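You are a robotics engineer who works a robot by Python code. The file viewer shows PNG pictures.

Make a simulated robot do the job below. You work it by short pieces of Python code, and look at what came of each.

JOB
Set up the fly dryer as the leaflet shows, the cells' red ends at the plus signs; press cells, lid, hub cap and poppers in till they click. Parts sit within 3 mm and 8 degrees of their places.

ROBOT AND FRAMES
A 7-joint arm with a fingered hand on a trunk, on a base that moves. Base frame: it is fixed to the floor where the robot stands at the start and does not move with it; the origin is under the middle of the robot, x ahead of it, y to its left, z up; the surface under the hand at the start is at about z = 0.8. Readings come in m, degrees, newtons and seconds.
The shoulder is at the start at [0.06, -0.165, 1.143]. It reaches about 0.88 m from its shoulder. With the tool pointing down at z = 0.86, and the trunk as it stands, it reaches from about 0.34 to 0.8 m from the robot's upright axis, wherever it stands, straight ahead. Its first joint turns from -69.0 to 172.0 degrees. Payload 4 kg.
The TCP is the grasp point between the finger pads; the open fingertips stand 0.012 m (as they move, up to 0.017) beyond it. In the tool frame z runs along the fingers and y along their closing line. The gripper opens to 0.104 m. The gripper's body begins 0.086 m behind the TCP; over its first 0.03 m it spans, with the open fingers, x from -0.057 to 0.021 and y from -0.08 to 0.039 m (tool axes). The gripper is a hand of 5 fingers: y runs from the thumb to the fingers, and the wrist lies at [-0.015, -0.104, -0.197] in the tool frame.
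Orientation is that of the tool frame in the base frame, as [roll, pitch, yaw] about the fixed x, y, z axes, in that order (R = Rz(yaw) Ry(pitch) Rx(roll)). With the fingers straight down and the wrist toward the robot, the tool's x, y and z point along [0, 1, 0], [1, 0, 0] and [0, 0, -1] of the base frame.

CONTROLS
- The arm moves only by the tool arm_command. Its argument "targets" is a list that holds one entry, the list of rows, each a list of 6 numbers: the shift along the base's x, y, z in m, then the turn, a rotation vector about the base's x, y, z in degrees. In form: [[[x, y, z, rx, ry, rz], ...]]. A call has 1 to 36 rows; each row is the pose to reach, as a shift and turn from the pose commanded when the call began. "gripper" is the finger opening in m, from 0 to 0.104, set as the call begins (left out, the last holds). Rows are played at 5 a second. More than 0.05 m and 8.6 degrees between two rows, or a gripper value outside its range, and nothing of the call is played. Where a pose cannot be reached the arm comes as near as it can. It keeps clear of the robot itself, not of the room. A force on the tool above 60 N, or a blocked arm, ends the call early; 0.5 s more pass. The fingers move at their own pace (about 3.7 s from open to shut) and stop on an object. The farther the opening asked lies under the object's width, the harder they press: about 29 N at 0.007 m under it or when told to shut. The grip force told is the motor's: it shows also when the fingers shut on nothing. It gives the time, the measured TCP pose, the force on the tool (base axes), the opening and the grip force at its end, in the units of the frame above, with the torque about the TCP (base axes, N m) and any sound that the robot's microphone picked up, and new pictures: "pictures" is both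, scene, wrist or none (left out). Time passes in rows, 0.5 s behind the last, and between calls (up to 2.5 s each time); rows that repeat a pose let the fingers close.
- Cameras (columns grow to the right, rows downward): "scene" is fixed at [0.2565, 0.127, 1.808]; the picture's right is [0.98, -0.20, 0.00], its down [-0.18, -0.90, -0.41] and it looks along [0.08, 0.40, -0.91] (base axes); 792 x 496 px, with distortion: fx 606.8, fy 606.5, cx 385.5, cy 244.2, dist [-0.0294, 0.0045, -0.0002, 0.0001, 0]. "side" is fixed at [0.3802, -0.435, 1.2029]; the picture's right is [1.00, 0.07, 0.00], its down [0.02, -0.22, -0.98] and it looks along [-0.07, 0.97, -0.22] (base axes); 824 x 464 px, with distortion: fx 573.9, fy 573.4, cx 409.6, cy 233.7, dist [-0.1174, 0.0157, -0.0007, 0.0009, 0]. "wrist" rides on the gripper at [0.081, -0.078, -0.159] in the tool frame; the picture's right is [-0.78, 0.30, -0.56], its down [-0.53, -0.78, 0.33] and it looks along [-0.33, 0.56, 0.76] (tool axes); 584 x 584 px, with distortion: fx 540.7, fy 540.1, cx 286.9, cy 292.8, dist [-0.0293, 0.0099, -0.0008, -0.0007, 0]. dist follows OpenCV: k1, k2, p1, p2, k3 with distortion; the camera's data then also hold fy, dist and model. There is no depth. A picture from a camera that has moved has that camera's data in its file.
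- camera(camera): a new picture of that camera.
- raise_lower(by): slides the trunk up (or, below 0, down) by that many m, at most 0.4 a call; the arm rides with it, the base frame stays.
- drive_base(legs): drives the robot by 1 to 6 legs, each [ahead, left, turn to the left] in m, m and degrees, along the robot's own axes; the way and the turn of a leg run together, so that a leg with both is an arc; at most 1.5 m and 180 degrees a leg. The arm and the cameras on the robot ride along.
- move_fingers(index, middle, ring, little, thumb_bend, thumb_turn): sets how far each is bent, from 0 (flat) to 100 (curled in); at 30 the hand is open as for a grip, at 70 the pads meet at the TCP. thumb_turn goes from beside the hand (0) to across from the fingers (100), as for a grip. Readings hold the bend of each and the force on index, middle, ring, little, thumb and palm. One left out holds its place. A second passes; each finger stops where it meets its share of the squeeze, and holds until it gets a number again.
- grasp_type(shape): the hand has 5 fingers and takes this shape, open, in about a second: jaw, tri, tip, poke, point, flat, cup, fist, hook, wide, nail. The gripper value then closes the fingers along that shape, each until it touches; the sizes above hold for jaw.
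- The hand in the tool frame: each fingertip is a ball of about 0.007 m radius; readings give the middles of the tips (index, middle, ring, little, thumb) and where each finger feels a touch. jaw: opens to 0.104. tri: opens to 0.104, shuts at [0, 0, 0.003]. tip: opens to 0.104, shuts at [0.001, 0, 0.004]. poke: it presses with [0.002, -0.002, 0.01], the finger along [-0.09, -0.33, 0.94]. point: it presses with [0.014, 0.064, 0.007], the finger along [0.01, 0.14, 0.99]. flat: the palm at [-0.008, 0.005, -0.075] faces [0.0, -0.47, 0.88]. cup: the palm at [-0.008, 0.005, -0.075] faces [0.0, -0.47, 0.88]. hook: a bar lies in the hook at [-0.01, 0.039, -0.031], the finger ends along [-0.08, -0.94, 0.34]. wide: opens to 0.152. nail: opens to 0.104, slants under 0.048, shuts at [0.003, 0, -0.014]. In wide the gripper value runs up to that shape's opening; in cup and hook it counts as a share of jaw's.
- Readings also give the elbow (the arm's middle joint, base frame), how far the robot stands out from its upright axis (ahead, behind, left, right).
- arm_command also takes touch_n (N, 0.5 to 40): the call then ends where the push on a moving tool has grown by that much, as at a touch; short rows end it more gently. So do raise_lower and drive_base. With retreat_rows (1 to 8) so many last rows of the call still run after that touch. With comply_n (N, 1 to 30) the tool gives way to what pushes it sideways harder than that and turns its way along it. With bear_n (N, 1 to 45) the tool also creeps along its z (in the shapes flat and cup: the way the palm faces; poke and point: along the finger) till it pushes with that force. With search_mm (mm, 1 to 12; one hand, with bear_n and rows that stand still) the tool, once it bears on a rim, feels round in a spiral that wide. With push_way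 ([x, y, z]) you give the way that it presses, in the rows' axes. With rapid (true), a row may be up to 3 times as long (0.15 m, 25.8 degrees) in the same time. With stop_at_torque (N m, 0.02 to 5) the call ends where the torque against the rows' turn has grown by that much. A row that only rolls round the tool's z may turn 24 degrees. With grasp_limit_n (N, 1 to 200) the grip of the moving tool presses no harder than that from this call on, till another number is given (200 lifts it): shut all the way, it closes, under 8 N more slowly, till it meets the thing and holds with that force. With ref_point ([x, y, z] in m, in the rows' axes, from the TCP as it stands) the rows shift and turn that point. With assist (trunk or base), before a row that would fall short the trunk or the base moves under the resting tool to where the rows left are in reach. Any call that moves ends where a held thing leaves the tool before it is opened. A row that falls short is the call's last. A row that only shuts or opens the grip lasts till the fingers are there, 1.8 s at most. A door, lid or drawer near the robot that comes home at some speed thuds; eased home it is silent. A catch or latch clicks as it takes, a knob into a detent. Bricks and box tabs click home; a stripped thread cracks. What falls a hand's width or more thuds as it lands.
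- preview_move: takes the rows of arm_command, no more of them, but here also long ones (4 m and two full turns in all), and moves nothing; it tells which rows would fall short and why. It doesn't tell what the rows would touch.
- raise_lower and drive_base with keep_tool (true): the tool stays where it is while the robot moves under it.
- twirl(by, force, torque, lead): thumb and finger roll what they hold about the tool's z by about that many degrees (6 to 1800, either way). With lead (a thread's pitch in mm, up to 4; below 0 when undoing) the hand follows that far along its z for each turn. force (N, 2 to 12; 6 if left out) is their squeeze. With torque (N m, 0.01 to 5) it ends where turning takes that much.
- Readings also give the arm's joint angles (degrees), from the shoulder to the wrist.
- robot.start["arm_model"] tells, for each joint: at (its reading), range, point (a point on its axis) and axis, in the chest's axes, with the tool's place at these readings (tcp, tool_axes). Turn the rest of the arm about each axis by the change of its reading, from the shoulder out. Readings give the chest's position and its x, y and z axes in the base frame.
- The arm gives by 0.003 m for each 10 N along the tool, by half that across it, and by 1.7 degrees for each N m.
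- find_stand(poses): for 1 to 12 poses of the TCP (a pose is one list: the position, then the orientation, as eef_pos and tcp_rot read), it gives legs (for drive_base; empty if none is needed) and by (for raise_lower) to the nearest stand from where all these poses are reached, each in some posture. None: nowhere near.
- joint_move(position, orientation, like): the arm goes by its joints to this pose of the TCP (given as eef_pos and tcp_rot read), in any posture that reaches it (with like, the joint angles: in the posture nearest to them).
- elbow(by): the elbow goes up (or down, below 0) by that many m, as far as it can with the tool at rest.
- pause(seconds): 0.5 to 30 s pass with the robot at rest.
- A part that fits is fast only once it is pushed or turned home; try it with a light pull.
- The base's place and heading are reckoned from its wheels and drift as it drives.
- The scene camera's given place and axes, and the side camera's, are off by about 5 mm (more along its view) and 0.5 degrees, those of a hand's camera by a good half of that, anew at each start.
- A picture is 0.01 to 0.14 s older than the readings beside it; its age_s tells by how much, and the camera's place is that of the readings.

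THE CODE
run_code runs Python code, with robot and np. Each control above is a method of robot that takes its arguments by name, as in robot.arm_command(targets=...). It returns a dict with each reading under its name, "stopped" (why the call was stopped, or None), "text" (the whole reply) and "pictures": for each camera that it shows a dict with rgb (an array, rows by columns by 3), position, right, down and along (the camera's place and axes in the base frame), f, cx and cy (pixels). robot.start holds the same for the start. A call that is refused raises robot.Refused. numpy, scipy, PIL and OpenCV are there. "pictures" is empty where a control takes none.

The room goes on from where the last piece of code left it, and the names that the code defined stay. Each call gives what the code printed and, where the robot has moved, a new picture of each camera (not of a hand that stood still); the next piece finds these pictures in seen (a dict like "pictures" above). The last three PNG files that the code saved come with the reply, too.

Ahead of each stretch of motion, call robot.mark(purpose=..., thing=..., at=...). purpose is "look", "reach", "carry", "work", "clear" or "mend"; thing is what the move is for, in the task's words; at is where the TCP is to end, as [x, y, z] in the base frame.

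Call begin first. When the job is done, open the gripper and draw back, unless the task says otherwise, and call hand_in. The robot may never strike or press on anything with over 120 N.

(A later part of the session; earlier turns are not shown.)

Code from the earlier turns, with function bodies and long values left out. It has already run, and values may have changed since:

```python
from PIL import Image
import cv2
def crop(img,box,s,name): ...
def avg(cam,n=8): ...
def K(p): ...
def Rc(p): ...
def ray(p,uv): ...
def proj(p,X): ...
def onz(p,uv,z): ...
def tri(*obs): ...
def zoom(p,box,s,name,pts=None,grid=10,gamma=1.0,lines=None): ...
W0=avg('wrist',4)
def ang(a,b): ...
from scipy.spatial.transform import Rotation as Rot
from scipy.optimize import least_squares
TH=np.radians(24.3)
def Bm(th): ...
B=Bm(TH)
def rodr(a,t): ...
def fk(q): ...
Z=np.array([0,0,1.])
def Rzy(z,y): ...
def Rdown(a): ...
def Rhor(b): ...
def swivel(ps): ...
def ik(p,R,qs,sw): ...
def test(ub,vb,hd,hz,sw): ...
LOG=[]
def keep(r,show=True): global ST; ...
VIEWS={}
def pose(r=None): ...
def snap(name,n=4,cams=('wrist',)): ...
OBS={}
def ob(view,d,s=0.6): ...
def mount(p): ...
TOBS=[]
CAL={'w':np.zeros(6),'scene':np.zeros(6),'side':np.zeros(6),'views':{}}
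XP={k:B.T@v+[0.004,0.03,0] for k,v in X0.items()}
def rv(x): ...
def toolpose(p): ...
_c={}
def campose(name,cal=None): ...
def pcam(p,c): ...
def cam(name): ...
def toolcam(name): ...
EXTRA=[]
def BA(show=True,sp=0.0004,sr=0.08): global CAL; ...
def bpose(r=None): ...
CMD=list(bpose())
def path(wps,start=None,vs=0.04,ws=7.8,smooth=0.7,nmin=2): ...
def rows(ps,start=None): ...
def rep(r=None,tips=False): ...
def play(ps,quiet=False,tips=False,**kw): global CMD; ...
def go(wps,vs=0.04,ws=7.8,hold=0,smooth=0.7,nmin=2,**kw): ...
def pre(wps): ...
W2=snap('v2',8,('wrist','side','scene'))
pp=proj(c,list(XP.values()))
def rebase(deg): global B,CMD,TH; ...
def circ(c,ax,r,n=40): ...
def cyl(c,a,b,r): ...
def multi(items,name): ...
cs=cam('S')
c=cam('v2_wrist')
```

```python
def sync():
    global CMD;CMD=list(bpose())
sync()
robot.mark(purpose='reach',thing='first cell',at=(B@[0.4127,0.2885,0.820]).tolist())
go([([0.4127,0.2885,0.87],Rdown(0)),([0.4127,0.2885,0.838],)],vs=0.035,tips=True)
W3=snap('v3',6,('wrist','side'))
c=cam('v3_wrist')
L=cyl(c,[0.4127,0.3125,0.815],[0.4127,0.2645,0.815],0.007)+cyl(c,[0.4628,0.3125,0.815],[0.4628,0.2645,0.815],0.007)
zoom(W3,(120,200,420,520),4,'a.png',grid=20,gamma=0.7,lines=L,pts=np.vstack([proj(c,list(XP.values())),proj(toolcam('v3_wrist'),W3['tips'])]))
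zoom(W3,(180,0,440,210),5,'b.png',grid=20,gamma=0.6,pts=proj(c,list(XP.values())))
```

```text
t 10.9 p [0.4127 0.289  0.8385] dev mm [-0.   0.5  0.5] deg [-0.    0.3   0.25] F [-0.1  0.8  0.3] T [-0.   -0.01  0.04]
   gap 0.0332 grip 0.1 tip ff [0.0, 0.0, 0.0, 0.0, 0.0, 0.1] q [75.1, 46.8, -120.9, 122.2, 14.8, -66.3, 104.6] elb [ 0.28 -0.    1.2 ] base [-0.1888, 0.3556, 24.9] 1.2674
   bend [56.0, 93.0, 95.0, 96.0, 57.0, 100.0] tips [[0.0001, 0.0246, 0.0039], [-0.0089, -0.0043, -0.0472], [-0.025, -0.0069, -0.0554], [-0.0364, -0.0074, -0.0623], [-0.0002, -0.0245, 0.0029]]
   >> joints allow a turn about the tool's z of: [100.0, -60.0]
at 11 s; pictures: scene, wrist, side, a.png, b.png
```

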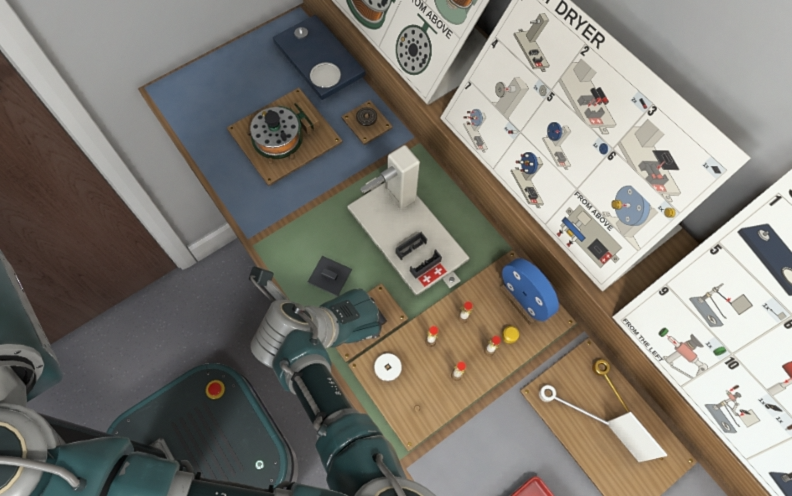

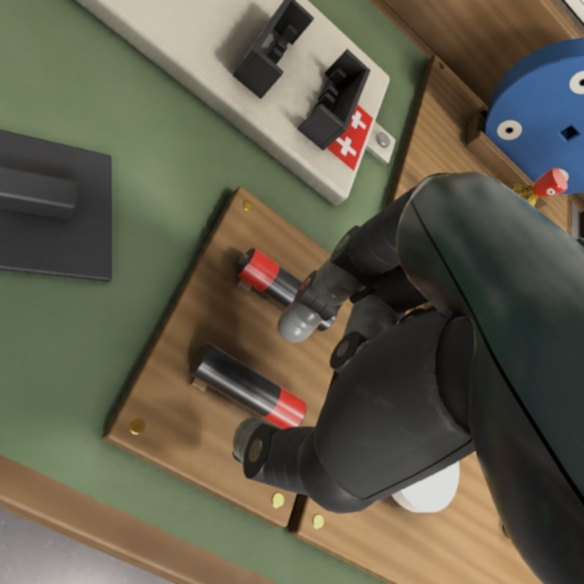

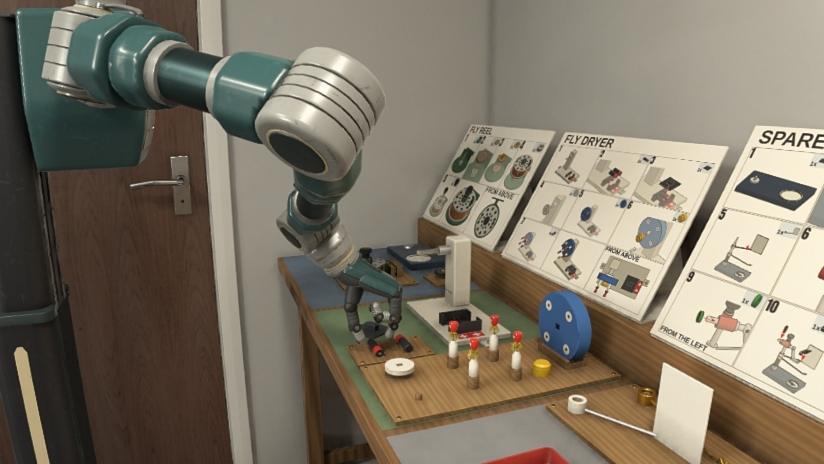

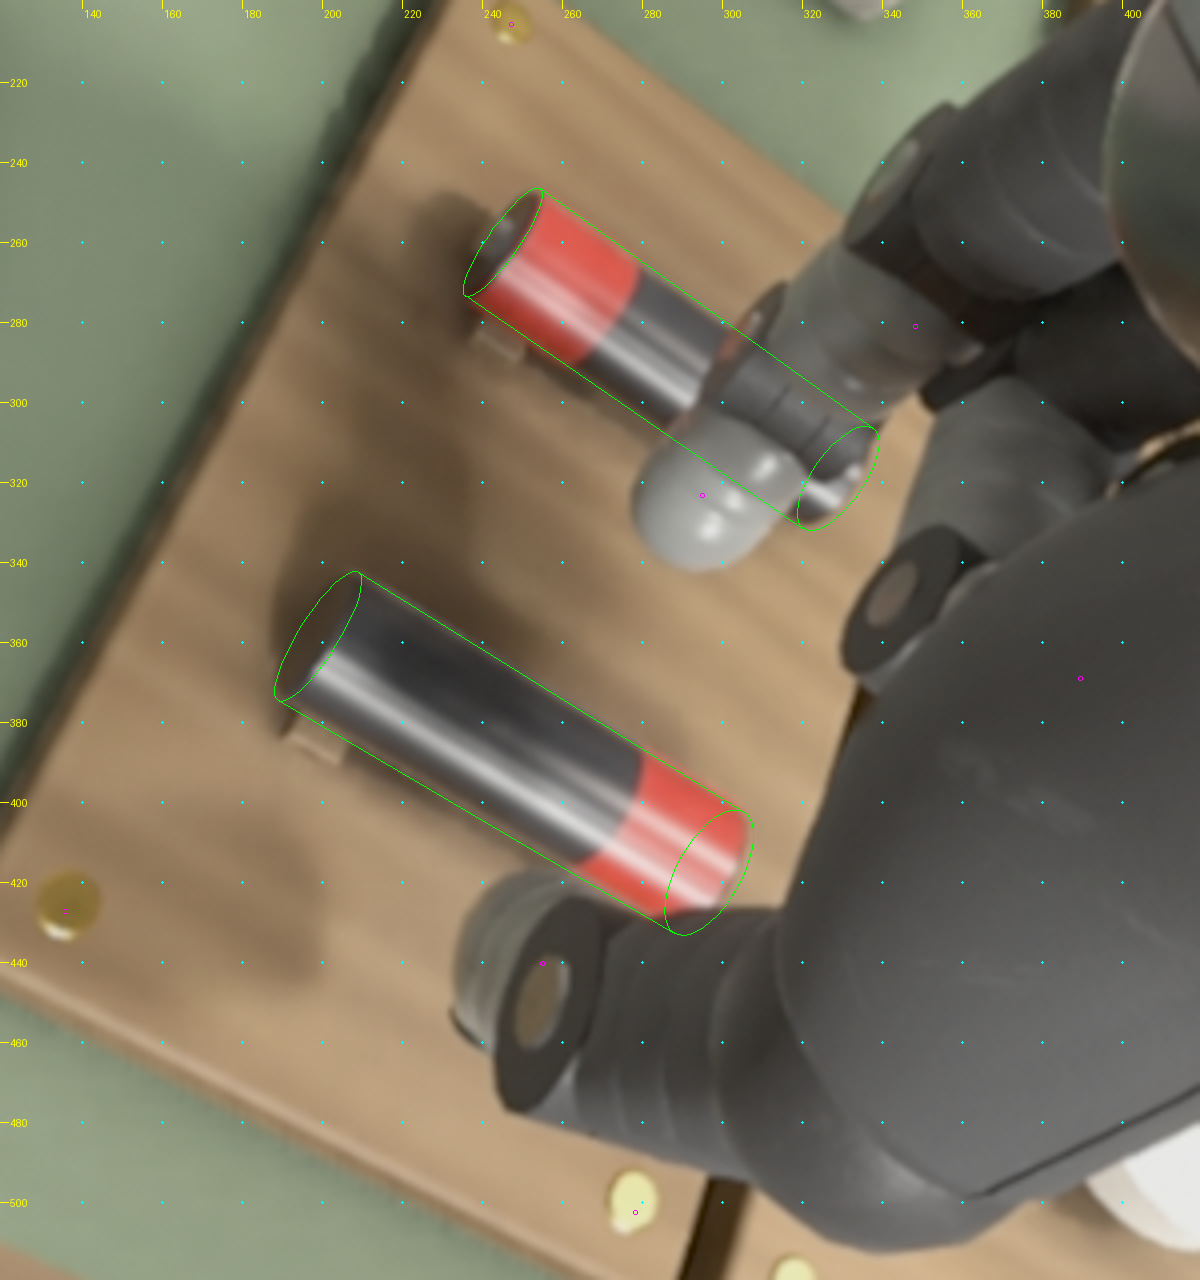

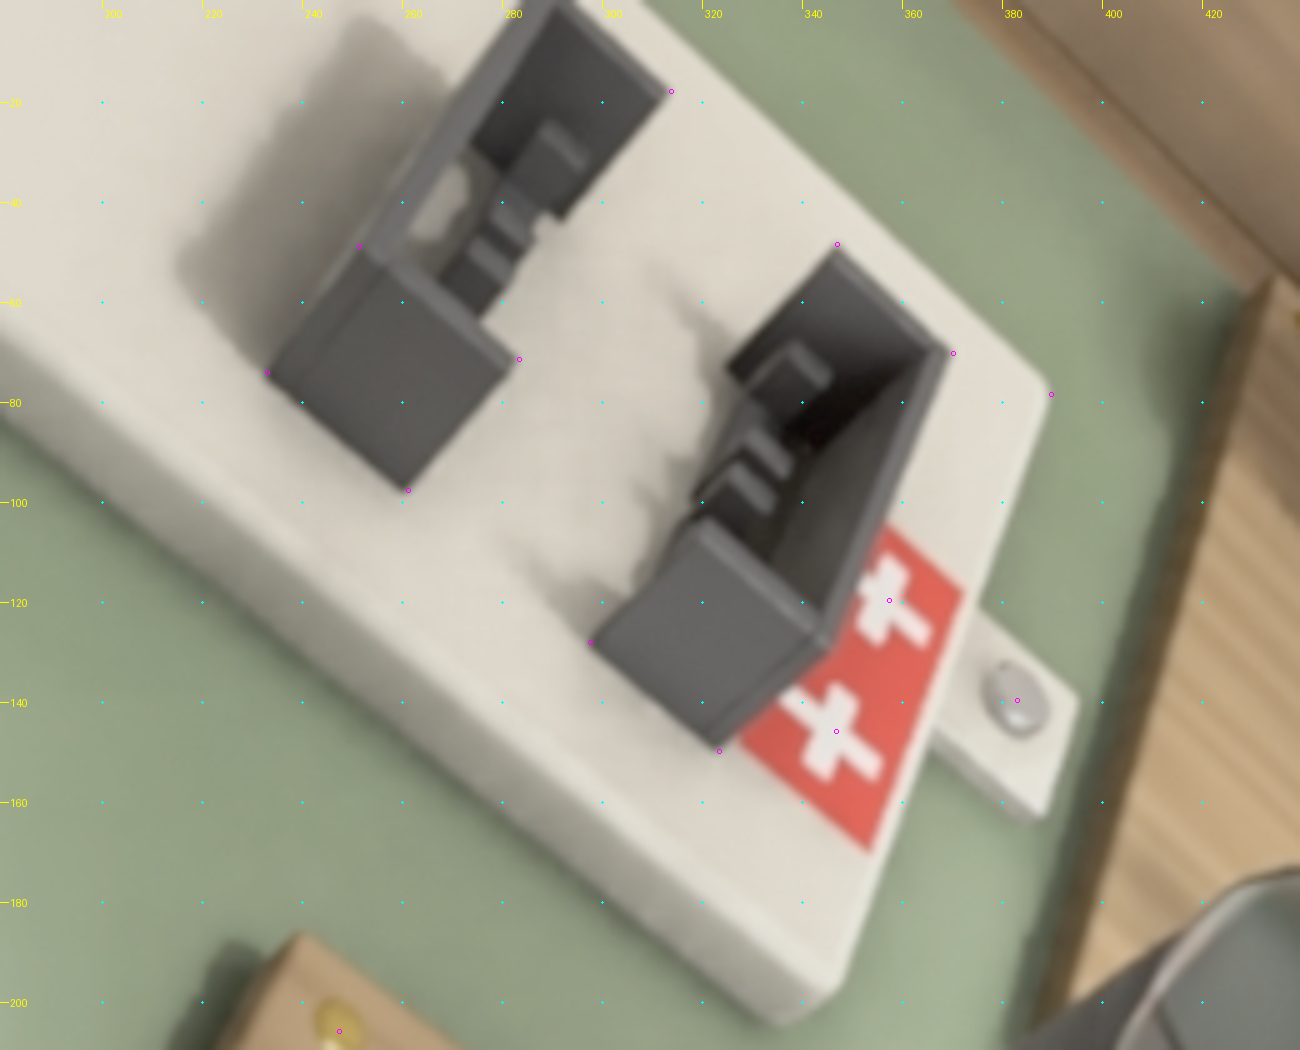

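```python
ob('v3_wrist',{'s1':(136.5,426),'s2':(247,205.5),'s4':(277.8,499.8),'plus1':(345.8,146),'plus2':(356.4,119.6),'tabR':(382.6,139.4),'hBR':(369.6,69.8),'hBLi':(313.3,18),'hBRi':(346.5,48.8),'hFLi':(283,71.3),'hFLb':(232.3,74.2),'hFRb':(322.6,149.8),'hFLib':(260.4,98),'hFRib':(297,128.4),'hFR':(346.6,128.6)},0.7)
ob('v3_wrist',{'c1':(292.5,29),'c2':(282,44),'c3':(277.8,51.5),'c4':(341,72.5),'c5':(333.5,90),'c6':(329.8,97.5)},1)
ob('v2_wrist',dict(zip(['c1','c2','c3','c4','c5','c6'],[(247.5,185),(238.5,201),(235,207),(286,213.5),(279,230),(276,237)])),1)
BA(show=['s1','s2','hBL','hBR','hFL','hFR','hFLb','hFRb','plus1','plus2','c1','c2','c3','c4','c5','c6'])
sync()
go([([0.4127,0.2886,0.8185],Rdown(0))],vs=0.005,touch_n=2.0,gripper=0.026,tips=True)
```

```text
D rms 0.17 [] 
S rms 0.17 [] 
v1_wrist rms 0.26 [] [ 0.03 -0.01  0.11 -0.02 -0.02  0.03]
v2_wrist rms 0.19 [] [ 0.07  0.01 -0.11  0.02  0.   -0.02]
v3_wrist rms 0.16 [] [-0.24  0.03  0.19  0.   -0.01  0.  ]
 tip v1_wrist [-1.8  1.2]; tip v1_wrist [0.3 0. ]; tip v1_wrist [-0.7  1. ]; tip v1_wrist [ 0.9 -1.6]; tip v1_side [-0.3 -0.3]; tip v1_side [ 0.2 -0.3]; tip v2_wrist [-0.1 -0.1]; tip v2_wrist [1.4 0.7]; tip v2_side [-0.5 -0. ];
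w [-2.3038 -5.5251  1.4939 -0.0778 -0.03    0.194 ] +- [0.5767 0.5231 0.7047 0.1177 0.1273 0.1934] 
scene [ 5.4771 16.8577 -2.6434 -0.0194  0.1736 -0.8386] 
side [ 9.7963 10.5486 -3.1774  0.132  -0.0377 -0.8085] od [-0.0013  0.0105  0.0133]
s1 [0.3815 0.3205 0.8072] [0.6 0.6 0.9]
s2 [0.4953 0.3206 0.8072] [0.8 0.6 0.9]
hBL [0.6115 0.3589 0.8315] [1.1 0.9 1. ]
hBR [0.6115 0.2988 0.8316] [1.  0.9 0.9]
hFL [0.5545 0.3591 0.8315] [1.  0.8 1. ]
hFR [0.5534 0.2994 0.8336] [2.  1.  1.7]
hFLb [0.5555 0.359  0.8119] [1.  0.7 1. ]
hFRb [0.5553 0.2986 0.812 ] [0.9 0.8 1. ]
plus1 [0.5708 0.2867 0.812 ] [0.9 0.8 0.9]
plus2 [0.596  0.2865 0.812 ] [1.  0.8 0.9]
c1 [0.6032 0.3466 0.8231] [2.8 0.9 2.2]
c2 [0.5849 0.3474 0.8241] [2.6 0.9 2.2]
c3 [0.5803 0.347  0.8221] [2.6 0.9 2.2]
c4 [0.6032 0.3111 0.8234] [2.9 1.2 2.3]
c5 [0.5864 0.3108 0.823 ] [2.8 1.1 2.3]
c6 [0.5796 0.3107 0.8225] [2.7 1.1 2.3]
t 13.4 p [0.4141 0.2875 0.8217] dev mm [ 1.4 -1.1  3.2] deg [-0.2  -0.2  -0.25] F [-0.6 -0.1  1. ] T [ 0.01  0.   -0.04]
   gap 0.0247 grip 0.1 tip ff [0.0, 0.0, 0.1, 0.0, 0.8, 0.0] q [72.4, 45.9, -120.7, 119.8, 12.4, -65.9, 105.7] elb [0.27 0.   1.18] base [-0.1888, 0.3556, 24.9] 1.2674
   bend [60.0, 93.0, 95.0, 96.0, 62.0, 100.0] tips [[-0.0002, 0.0185, 0.0046], [-0.0089, -0.0043, -0.0472], [-0.025, -0.0069, -0.0554], [-0.0357, -0.0078, -0.0621], [0.0, -0.0203, 0.0039]]
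   >> touch: [-, -, -, -, [0.0032, -0.0237, 0.0127]]
   >> joints allow a turn about the tool's z of: [100.0, -60.0]
   >> stopped in row 6: the force on the tool changed by as much as was asked; the commanded pose now lies on the row's line, as far along as the tool got
STOPPED stopped in row 6: the force on the tool changed by as much as was asked; the commanded pose now lies on the row's line, as far along as the tool got
at 13 s; pictures: scene, wrist, side
```

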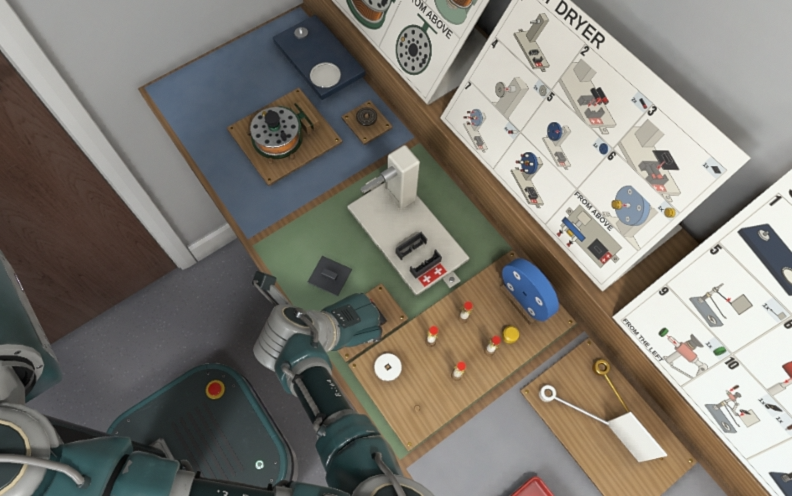

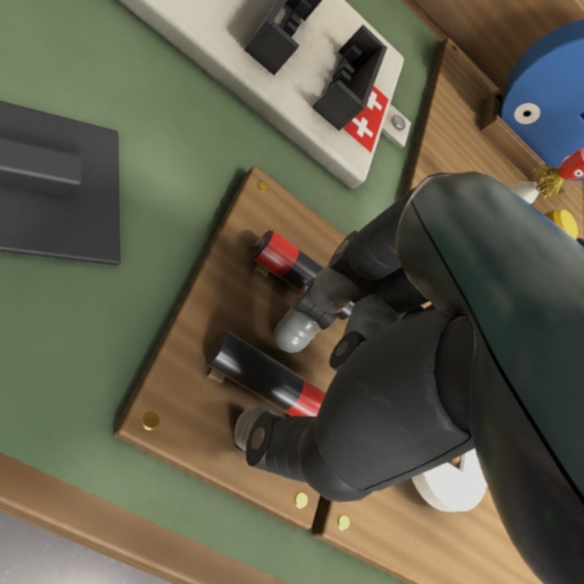

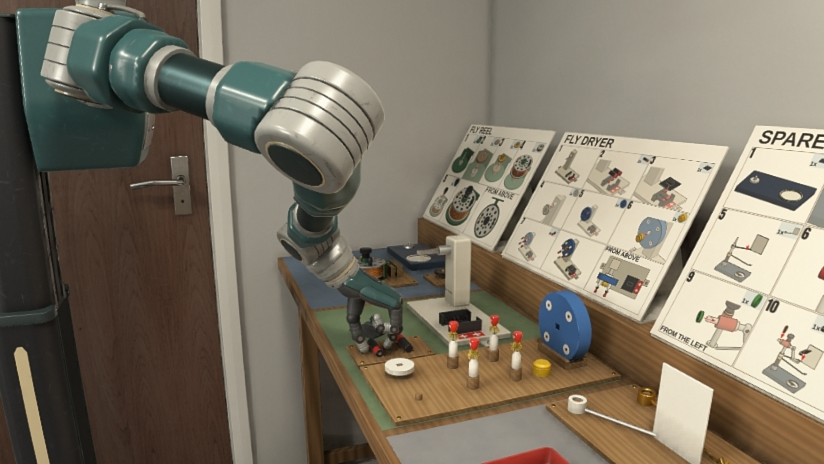

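```python
NRM={}
def track(view,ref,names=None,h=11,sr=9,thr=0.8,add=True,sig=0.6):
    cv_,cr=cam(view),cam(ref);I=VIEWS[view]['rgb'].astype(np.float32);J=VIEWS[ref]['rgb'].astype(np.float32);out={}
    for (v,k),(uv,s) in list(OBS.items()):
        if v!=ref or k not in XP or (names and k not in names) or s>1.2: continue
        X=XP[k]
        if (X-cv_['position'])@cv_['along']<0.05: continue
        p=proj(cv_,X)[0];pi=np.round(p).astype(int);m=h+sr
        if not(m<=pi[0]<I.shape[1]-m and m<=pi[1]<I.shape[0]-m): continue
        n=NRM.get(k,Z);a=np.cross(n,[0.3,0.8,0.1]);a/=np.linalg.norm(a);b=np.cross(n,a);T=np.array([X,X+0.003*a,X+0.003*b])
        p1=proj(cv_,T);p2=proj(cr,T);A=(p2[1:]-p2[0]).T@np.linalg.inv((p1[1:]-p1[0]).T)
        gx,gy=np.meshgrid(np.arange(-h,h+1),np.arange(-h,h+1));mp=(np.stack([gx,gy],-1)@A.T+uv).astype(np.float32)
        tp=cv2.remap(J,mp[...,0],mp[...,1],cv2.INTER_CUBIC,borderMode=cv2.BORDER_REPLICATE)
        C=cv2.matchTemplate(I[pi[1]-m:pi[1]+m+1,pi[0]-m:pi[0]+m+1],tp,cv2.TM_CCOEFF_NORMED)
        y,x=np.unravel_index(C.argmax(),C.shape)
        if C[y,x]<thr or min(x,y)==0 or max(x,y)==2*sr: continue
        dx=0.5*(C[y,x-1]-C[y,x+1])/(C[y,x-1]-2*C[y,x]+C[y,x+1]);dy=0.5*(C[y-1,x]-C[y+1,x])/(C[y-1,x]-2*C[y,x]+C[y+1,x])
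        q=pi+np.array([x+dx-sr,y+dy-sr]);out[k]=q;print(k,np.round(q-p,1),'%.2f'%C[y,x],end='; ')
    print()
    if add: ob(view,out,sig)
    return out
def locate(view,sp=0.001,sr=0.15):
    L=[(XP[k],o[0],o[1]) for (v,k),o in OBS.items() if v==view and k in XP];X=np.array([l[0] for l in L]);uv=np.array([l[1] for l in L]);s=np.array([l[2] for l in L])
    def f(d):
        CAL['views'][view]=d;c,R=campose(view);return np.r_[((pcam(VIEWS[view],(X-c)@R.T)-uv)/s[:,None]).ravel(),d/([sp]*3+[np.radians(sr)]*3)]
    r=least_squares(f,np.zeros(6),x_scale=0.001,loss='soft_l1');f(r.x);print(view,'true-read',np.round(r.x*[1e3,1e3,1e3,57.3,57.3,57.3],2),'n',len(L),'rms %.2f'%np.sqrt(np.mean(r.fun[:-6]**2)))
def tpose(view):
    campose(view);t,R=VIEWS[view]['tp'];d=CAL['views'].get(view,np.zeros(6));return t+d[:3],rv(d[3:])@R
W4=snap('v4',4)
track('v4_wrist','v3_wrist');locate('v4_wrist')
for v in ('v1','v2','v3','v4'): print(mount(VIEWS[v+'_wrist'])[0],mount(VIEWS[v+'_wrist'])[1][0])
def fkb(r=None):
    r=r or ST;C=np.array(r['chest axes']).T;p,R=fk(np.array(r['joint angles']))[:2];return B.T@(np.array(r['chest position'])+C@p),B.T@C@R
for l in LOG: print((fkb(l)[0]-bpose(l)[0])*1e3,Rot.from_matrix(fkb(l)[1]@bpose(l)[1].T).as_rotvec(degrees=True))
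```

```text
s1 [ 2.1 -1.4] 0.98; s2 [ 1.9 -1.5] 0.86; s4 [ 2.5 -1.4] 0.97; plus1 [ 1.5 -1.4] 0.99; plus2 [ 1.5 -1.2] 0.98; tabR [ 1.3 -1.1] 0.98; hBR [ 0.9 -0.8] 0.93; hBRi [ 0.6 -0.2] 0.91; hFLi [ 1.6 -2.1] 0.99; hFLb [ 1.4 -1.8] 1.00; hFRb [ 1.4 -1.4] 1.00; hFLib [ 1.3 -1.8] 0.99; hFRib [ 1.3 -1.4] 1.00; hFR [-0.9  0.9] 0.96; c2 [ 1.  -0.4] 0.97; c3 [ 2.3 -1.9] 0.96; c4 [ 1.3 -1.2] 0.99; c5 [ 1.3 -1.7] 0.97; c6 [ 1.8 -2. ] 0.89; 
v4_wrist true-read [-0.52  0.16 -0.91 -0.02 -0.05 -0.02] n 19 rms 1.14
[ 0.0816 -0.0786 -0.1595] [-0.7757  0.2958 -0.5574]
[ 0.0819 -0.0777 -0.1605] [-0.7765  0.2974 -0.5555]
[ 0.0815 -0.078  -0.1589] [-0.7759  0.2953 -0.5575]
[ 0.0809 -0.0792 -0.1597] [-0.7748  0.2982 -0.5575]
[-2.3351  0.3747 -0.1481] [-0.2249 -0.0638 -0.0523]
[-2.7484  0.7911  2.4947] [-0.2072 -0.1325  0.0357]
[-1.9055  0.6051  0.513 ] [-0.2636 -0.0255  0.023 ]
[-1.607   0.9859  0.9314] [-0.0719  0.003  -0.0165]
[-1.081  -0.3987  0.3848] [-0.0723 -0.2485 -0.0244]
[-2.1536  0.3189 -0.2481] [-0.0686 -0.0494  0.055 ]
at 13 s; pictures: none, as the robot has not moved
```

```python
for v in ('v1','v2','v3','v4'):
    v+='_wrist';p=VIEWS[v];c,R=campose(v);t,Rt=tpose(v)
    print(v,'cam',np.round((c-B.T@p['position'])*1e3,2),'tcp',np.round((t-B.T@p['tcp'])*1e3,2),'rotcam',np.round(CAL['views'][v][3:]*57.3,2),'rot tcp',np.round(Rot.from_matrix(Rt@(B.T@p['R']).T).as_rotvec(degrees=True),2))
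print(seen['wrist']['position'],W4['position'],seen['wrist']['right'],W4['right'])
```

```text
v1_wrist cam [-5.61 -2.25 -1.45] tcp [ 0.03 -0.01  0.11] rotcam [-0.02 -0.02  0.03] rot tcp [-0.02 -0.02  0.03]
v2_wrist cam [-6.15 -2.96 -2.3 ] tcp [ 0.07  0.01 -0.11] rotcam [ 0.02  0.   -0.02] rot tcp [0.14 0.08 0.03]
v3_wrist cam [-6.88 -2.43 -0.79] tcp [-0.24  0.03  0.19] rotcam [ 0.   -0.01  0.  ] rot tcp [ 0.07 -0.17  0.07]
v4_wrist cam [-5.51 -1.35 -2.57] tcp [-0.52  0.16 -0.91] rotcam [-0.02 -0.05 -0.02] rot tcp [-0.05  0.03  0.09]
[0.1461 0.4765 0.9808] [0.1461 0.4765 0.9808] [ 0.5941 -0.5763  0.5612] [ 0.5941 -0.5763  0.5612]
at 13 s; pictures: none, as the robot has not moved
```

```python
_m=[mount(VIEWS[v+'_wrist']) for v in ('v1','v2','v3','v4')]
W0['tcp'],W0['R']=pose(robot.start);_m.append(mount(W0))
MNt=np.mean([m[0] for m in _m],0);MNR=Rot.from_matrix([m[1] for m in _m]).mean().as_matrix()
def toolpose(p):
    if p['cam']=='wrist':
        R=Rot.from_matrix([Rc(p).T@MNR,p['R']]).mean().as_matrix();t=0.6*p['tcp']+0.4*(np.array(p['position'])-R@MNt)
    else: R=p['R'];t=p['tcp']
    return B.T@t,B.T@R
for v in VIEWS.values(): v.pop('tp',None)
for k in ('hFR','hBRi','c2','c3','c6','hBR'): OBS.pop(('v4_wrist',k),None)
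EXTRA[-1]=lambda g:(g('s1')[2]-0.8083)/0.0006
BA(show=['s1','s2','hBL','hBR','hFL','hFLb','hFRb','plus1','plus2','c1','c2','c3','c4','c5','c6'])
def rel(d,R=None,n=1,**kw):
    p=CMD[0]+np.array(d,float);return play([(p,CMD[1] if R is None else R)]*n,**kw)
rel([-0.0005,0.0007,0.0005],n=5,gripper=0.004,grasp_limit_n=18,tips=True)
```

```text
D rms 0.17 [] 
S rms 0.18 [] 
v1_wrist rms 0.26 [] [ 0.07 -0.01  0.09 -0.02 -0.03  0.03]
v2_wrist rms 0.20 [] [-0.04 -0.1  -0.18  0.01  0.03 -0.03]
v3_wrist rms 0.19 [] [-0.21 -0.11  0.96  0.01 -0.06  0.  ]
v4_wrist rms 0.09 [] [ 0.01  0.24 -0.38 -0.01  0.03  0.01]
 tip v1_wrist [-1.8  1.2]; tip v1_wrist [0.3 0.1]; tip v1_wrist [-0.7  1.1]; tip v1_wrist [ 0.9 -1.9]; tip v1_side [-0.3 -0.2]; tip v1_side [ 0.2 -0.3]; tip v2_wrist [-0.1 -0.1]; tip v2_wrist [1.3 0.5]; tip v2_side [-0.6  0.3];
w [-2.2116 -5.7053  1.5351 -0.1028 -0.0631  0.2572] +- [0.5431 0.498  0.6639 0.1075 0.1223 0.1917] 
scene [ 5.7635 17.8083 -3.1508  0.0197  0.1722 -0.8413] 
side [10.2576 11.8501 -2.7978  0.1528 -0.0197 -0.8163] od [-0.001   0.0116  0.0134]
s1 [0.3816 0.3203 0.808 ] [0.5 0.5 0.5]
s2 [0.4952 0.3204 0.8081] [0.6 0.5 0.6]
hBL [0.6112 0.3587 0.8323] [0.9 0.9 0.8]
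hBR [0.6113 0.2987 0.8324] [0.9 0.8 0.7]
hFL [0.5543 0.3589 0.8322] [0.9 0.8 0.8]
hFLb [0.5553 0.3588 0.8128] [0.8 0.7 0.7]
hFRb [0.5551 0.2985 0.8128] [0.8 0.7 0.7]
plus1 [0.5707 0.2865 0.8128] [0.7 0.7 0.6]
plus2 [0.5958 0.2863 0.8129] [0.8 0.8 0.7]
c1 [0.6031 0.3463 0.8237] [2.7 0.9 2.1]
c2 [0.5848 0.3471 0.8247] [2.5 0.9 2.1]
c3 [0.5802 0.3468 0.8227] [2.5 0.9 2.1]
c4 [0.6033 0.3108 0.8239] [2.4 0.9 1.6]
c5 [0.5861 0.3107 0.8239] [2.2 0.9 1.6]
c6 [0.5796 0.3105 0.8232] [2.7 1.1 2.3]
t 14.9 p [0.4133 0.2859 0.8207] dev mm [-0.4 -2.3 -1.5] deg [-0.1  0.  -0.1] F [-0.7 -1.8  0.9] T [ 0.02  0.04 -0.03]
   gap 0.0088 grip 18.1 tip ff [15.5, 0.0, 0.0, 0.0, 16.2, 0.1] q [72.3, 46.0, -120.7, 120.0, 12.4, -66.2, 105.7] elb [0.27 0.   1.18] base [-0.1888, 0.3556, 24.9] 1.2674
   bend [67.0, 97.0, 99.0, 100.0, 67.0, 100.0] tips [[0.0035, 0.011, 0.003], [-0.0087, -0.0042, -0.0531], [-0.0248, -0.0076, -0.0611], [-0.0357, -0.0069, -0.0659], [0.0003, -0.0102, 0.0031]]
   >> mean force: [0.25, -0.31, 0.16]
   >> touch: [[0.0037, 0.007, 0.0043], -, -, -, [0.0018, -0.0056, 0.0042]]
   >> joints allow a turn about the tool's z of: [100.0, -60.0]
at 15 s; pictures: scene, wrist, side
```

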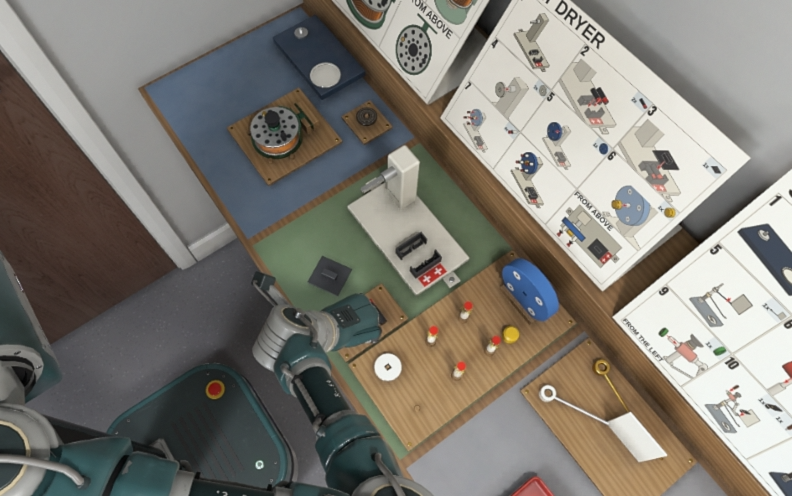

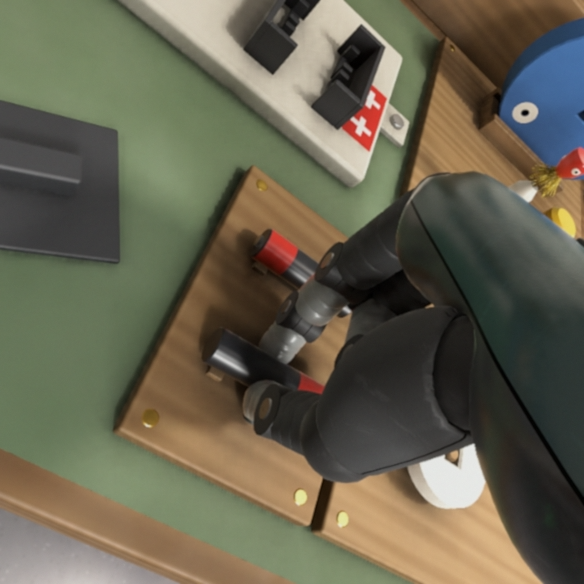

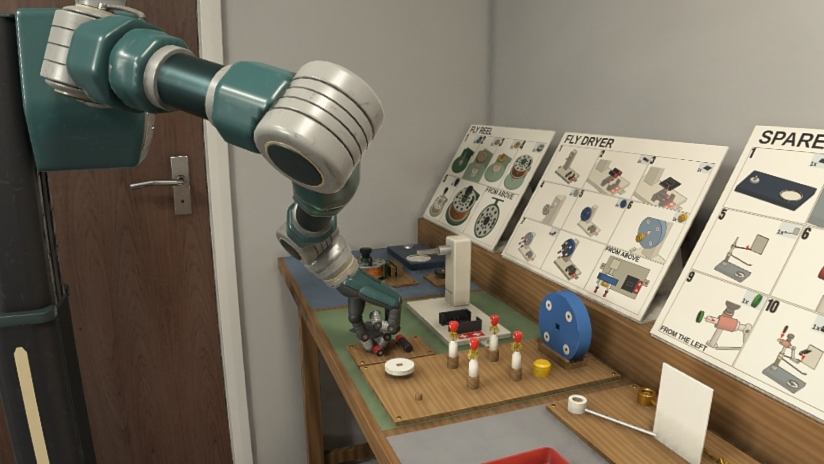

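```python
W5=snap('v5',3)
track('v5_wrist','v4_wrist');locate('v5_wrist')
CMD=list(tpose('v5_wrist'));print(CMD[0])
robot.mark(purpose='carry',thing='first cell',at=(B@[0.595,0.3287,0.830]).tolist())
go([(CMD[0]+[0,0,0.035],None,0.02),([0.53,0.32,0.872],Rdown(0)),([0.595,0.328,0.856],)],vs=0.035,tips=True)
W6=snap('v6',6,('wrist','side'))
track('v6_wrist','v2_wrist',add=False)
c=cam('v6_wrist')
zoom(W6,(140,250,440,550),4,'a.png',grid=20,gamma=0.55,pts=proj(c,list(XP.values())))
zoom(VIEWS['v6_side'],(420,265,520,345),10,'b.png',gamma=0.6)
```

```text
s1 [2.1 0.5] 0.94; s2 [1.  1.5] 0.95; s4 [1.1 0.3] 0.99; plus1 [0.6 1.6] 0.98; plus2 [0.6 1.8] 0.98; tabR [0.3 1.4] 0.98; hFLi [0.9 2. ] 1.00; hFLb [1.  1.8] 1.00; hFRb [0.4 1.6] 1.00; hFLib [0.9 1.9] 0.99; hFRib [1.  2.3] 1.00; c4 [0.9 1.7] 0.98; c5 [0.7 1.7] 0.98; 
v5_wrist true-read [-0.28  0.86  0.56  0.   -0.04  0.04] n 13 rms 0.30
[0.4129 0.287  0.822 ]
t 16.3 p [0.4597 0.3004 0.8613] dev mm [-135.3  -27.6    5.3] deg [ 0.2  -0.2  -0.25] F [ 0.1 -0.3  0.7] T [ 0.04  0.01 -0.02]
   gap 0.0038 grip 0.1 tip ff [0.0, 0.0, 0.0, 0.0, 0.0, 0.0] q [78.5, 44.0, -117.2, 117.3, 22.6, -64.2, 100.1] elb [0.29 0.01 1.21] base [-0.1888, 0.3556, 24.9] 1.2676
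   bend [69.0, 94.0, 96.0, 97.0, 69.0, 100.0] tips [[0.0012, 0.0078, 0.0039], [-0.0083, -0.0038, -0.0489], [-0.0256, -0.0073, -0.0572], [-0.0356, -0.0077, -0.063], [0.0, -0.0077, 0.0016]]
   >> joints allow a turn about the tool's z of: [100.0, -60.0]
   >> stopped in row 5: the held thing left the tool; the commanded pose is now the measured one
STOPPED stopped in row 5: the held thing left the tool; the commanded pose is now the measured one
lidR [1.  0.2] 0.99; plus1 [0.8 1.3] 0.97; plus2 [1.  1.3] 0.99; hBL [2.4 1.7] 0.98; hBR [1.4 1. ] 1.00; hFR [-2.1  5.1] 0.97; hBLi [2.1 1.3] 0.98; hBRi [2.  1.2] 0.99; hFLi [1.5 1.9] 0.98; hFLb [1.5 1.7] 1.00; hFRb [0.3 1.1] 1.00; hFLib [-0.1  1. ] 0.99; hFRib [0.4 0.8] 0.99; c1 [0.2 3.4] 0.97; c2 [1.2 2.4] 0.97; c3 [1.1 0.9] 0.97; c4 [1.  1.6] 0.93; c5 [0.2 1. ] 0.96; c6 [0.5 1. ] 0.94;
at 16 s; pictures: scene, wrist, side, a.png, b.png
```

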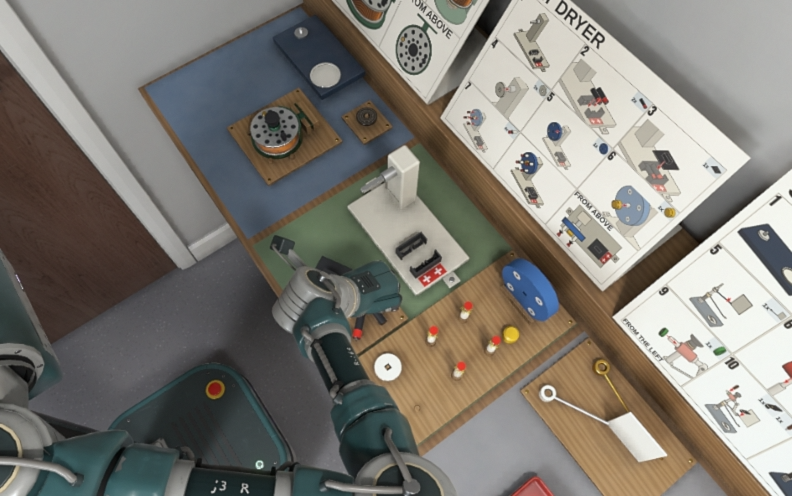

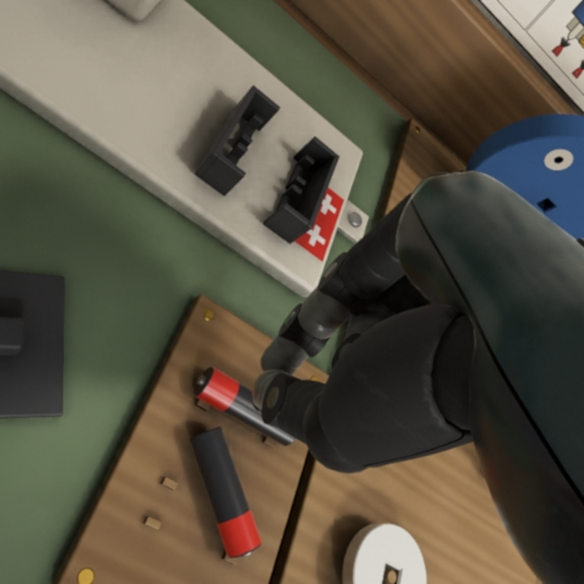

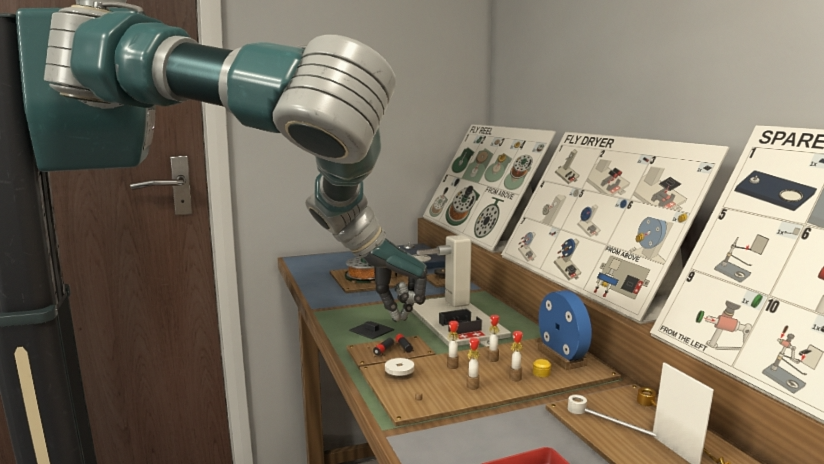

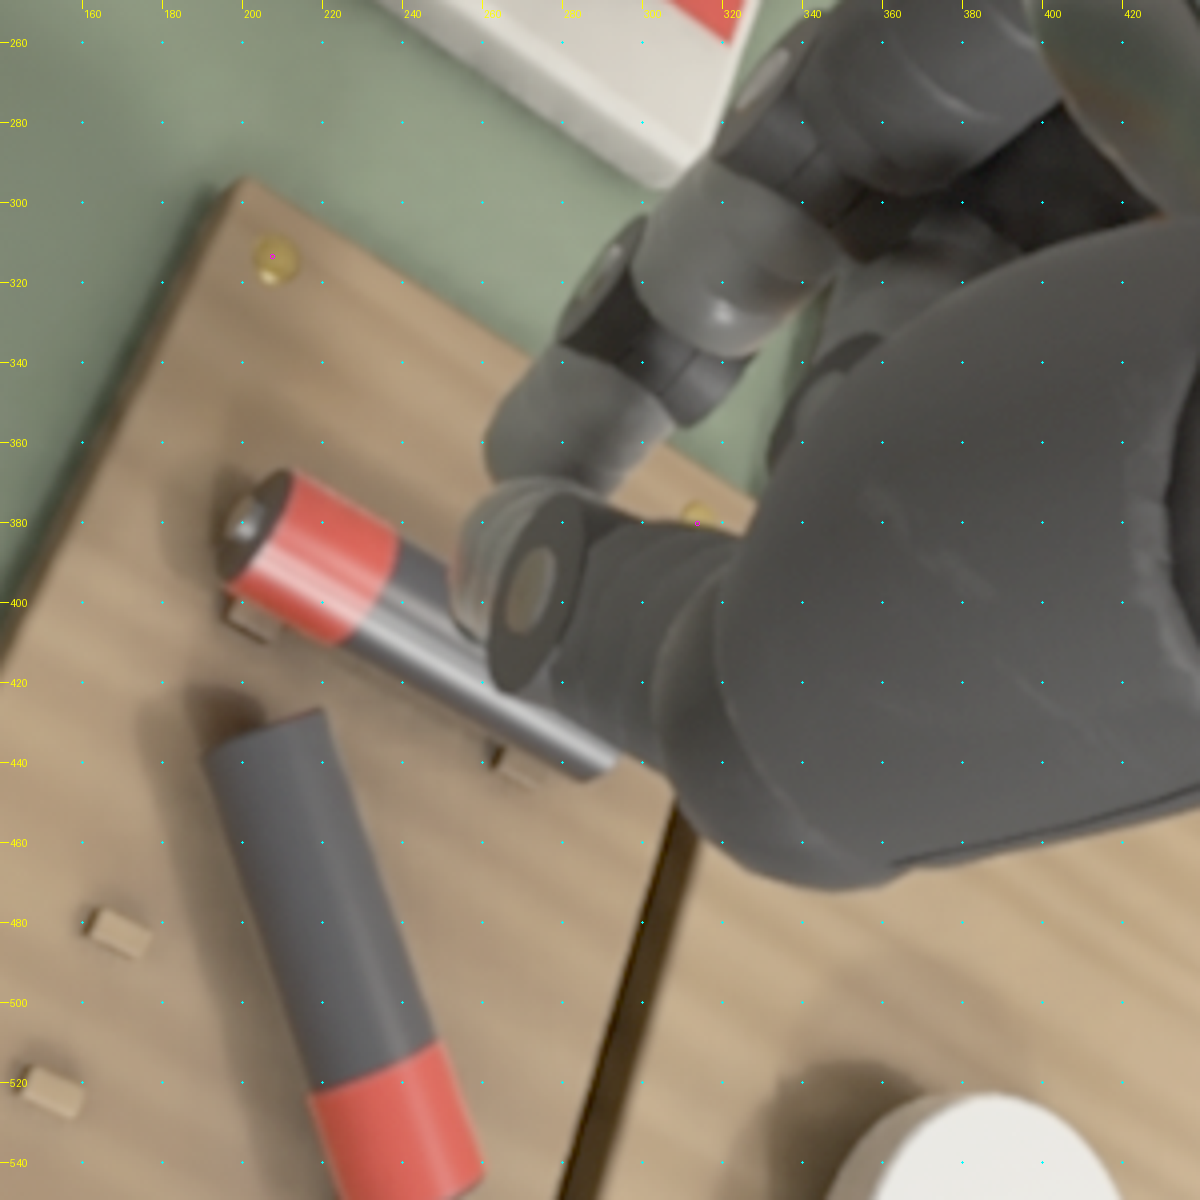

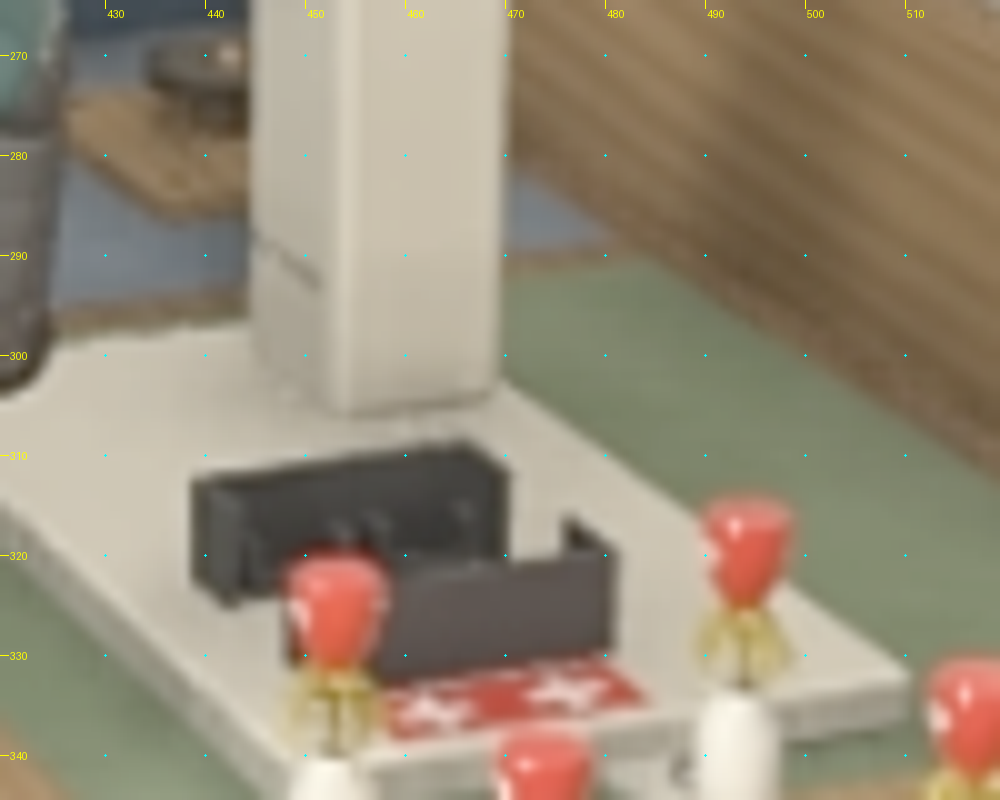

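```python
track('v6_wrist','v2_wrist',names=['lidR','plus1','plus2','hBR','hFLb','hFRb','hFLib','hFRib','hBLi'])
ob('v6_wrist',{'s2':(208.3,314.3)});locate('v6_wrist')
snap('v6',6,('scene',))
multi([(W6,(140,350,340,584),4,dict(grid=20,gamma=0.6)),(VIEWS['v6_side'],(360,325,420,370),9,dict(gamma=0.6))],'a.png')
zoom(W6,(320,500,450,584),8,'b.png')
multi([(W4,(190,290,350,490),4,dict(grid=20,gamma=0.5)),(W5,(190,290,350,490),4,dict(grid=20,gamma=0.5))],'c.png')
```

```text
lidR [1.  0.2] 0.99; plus1 [0.8 1.3] 0.97; plus2 [1.  1.3] 0.99; hBR [1.4 1. ] 1.00; hBLi [2.1 1.3] 0.98; hFLb [1.5 1.7] 1.00; hFRb [0.3 1.1] 1.00; hFLib [-0.1  1. ] 0.99; hFRib [0.4 0.8] 0.99; 
v6_wrist true-read [ 0.19  0.35  0.17 -0.02  0.03  0.21] n 10 rms 0.70
at 16 s; pictures: a.png, b.png, c.png
```

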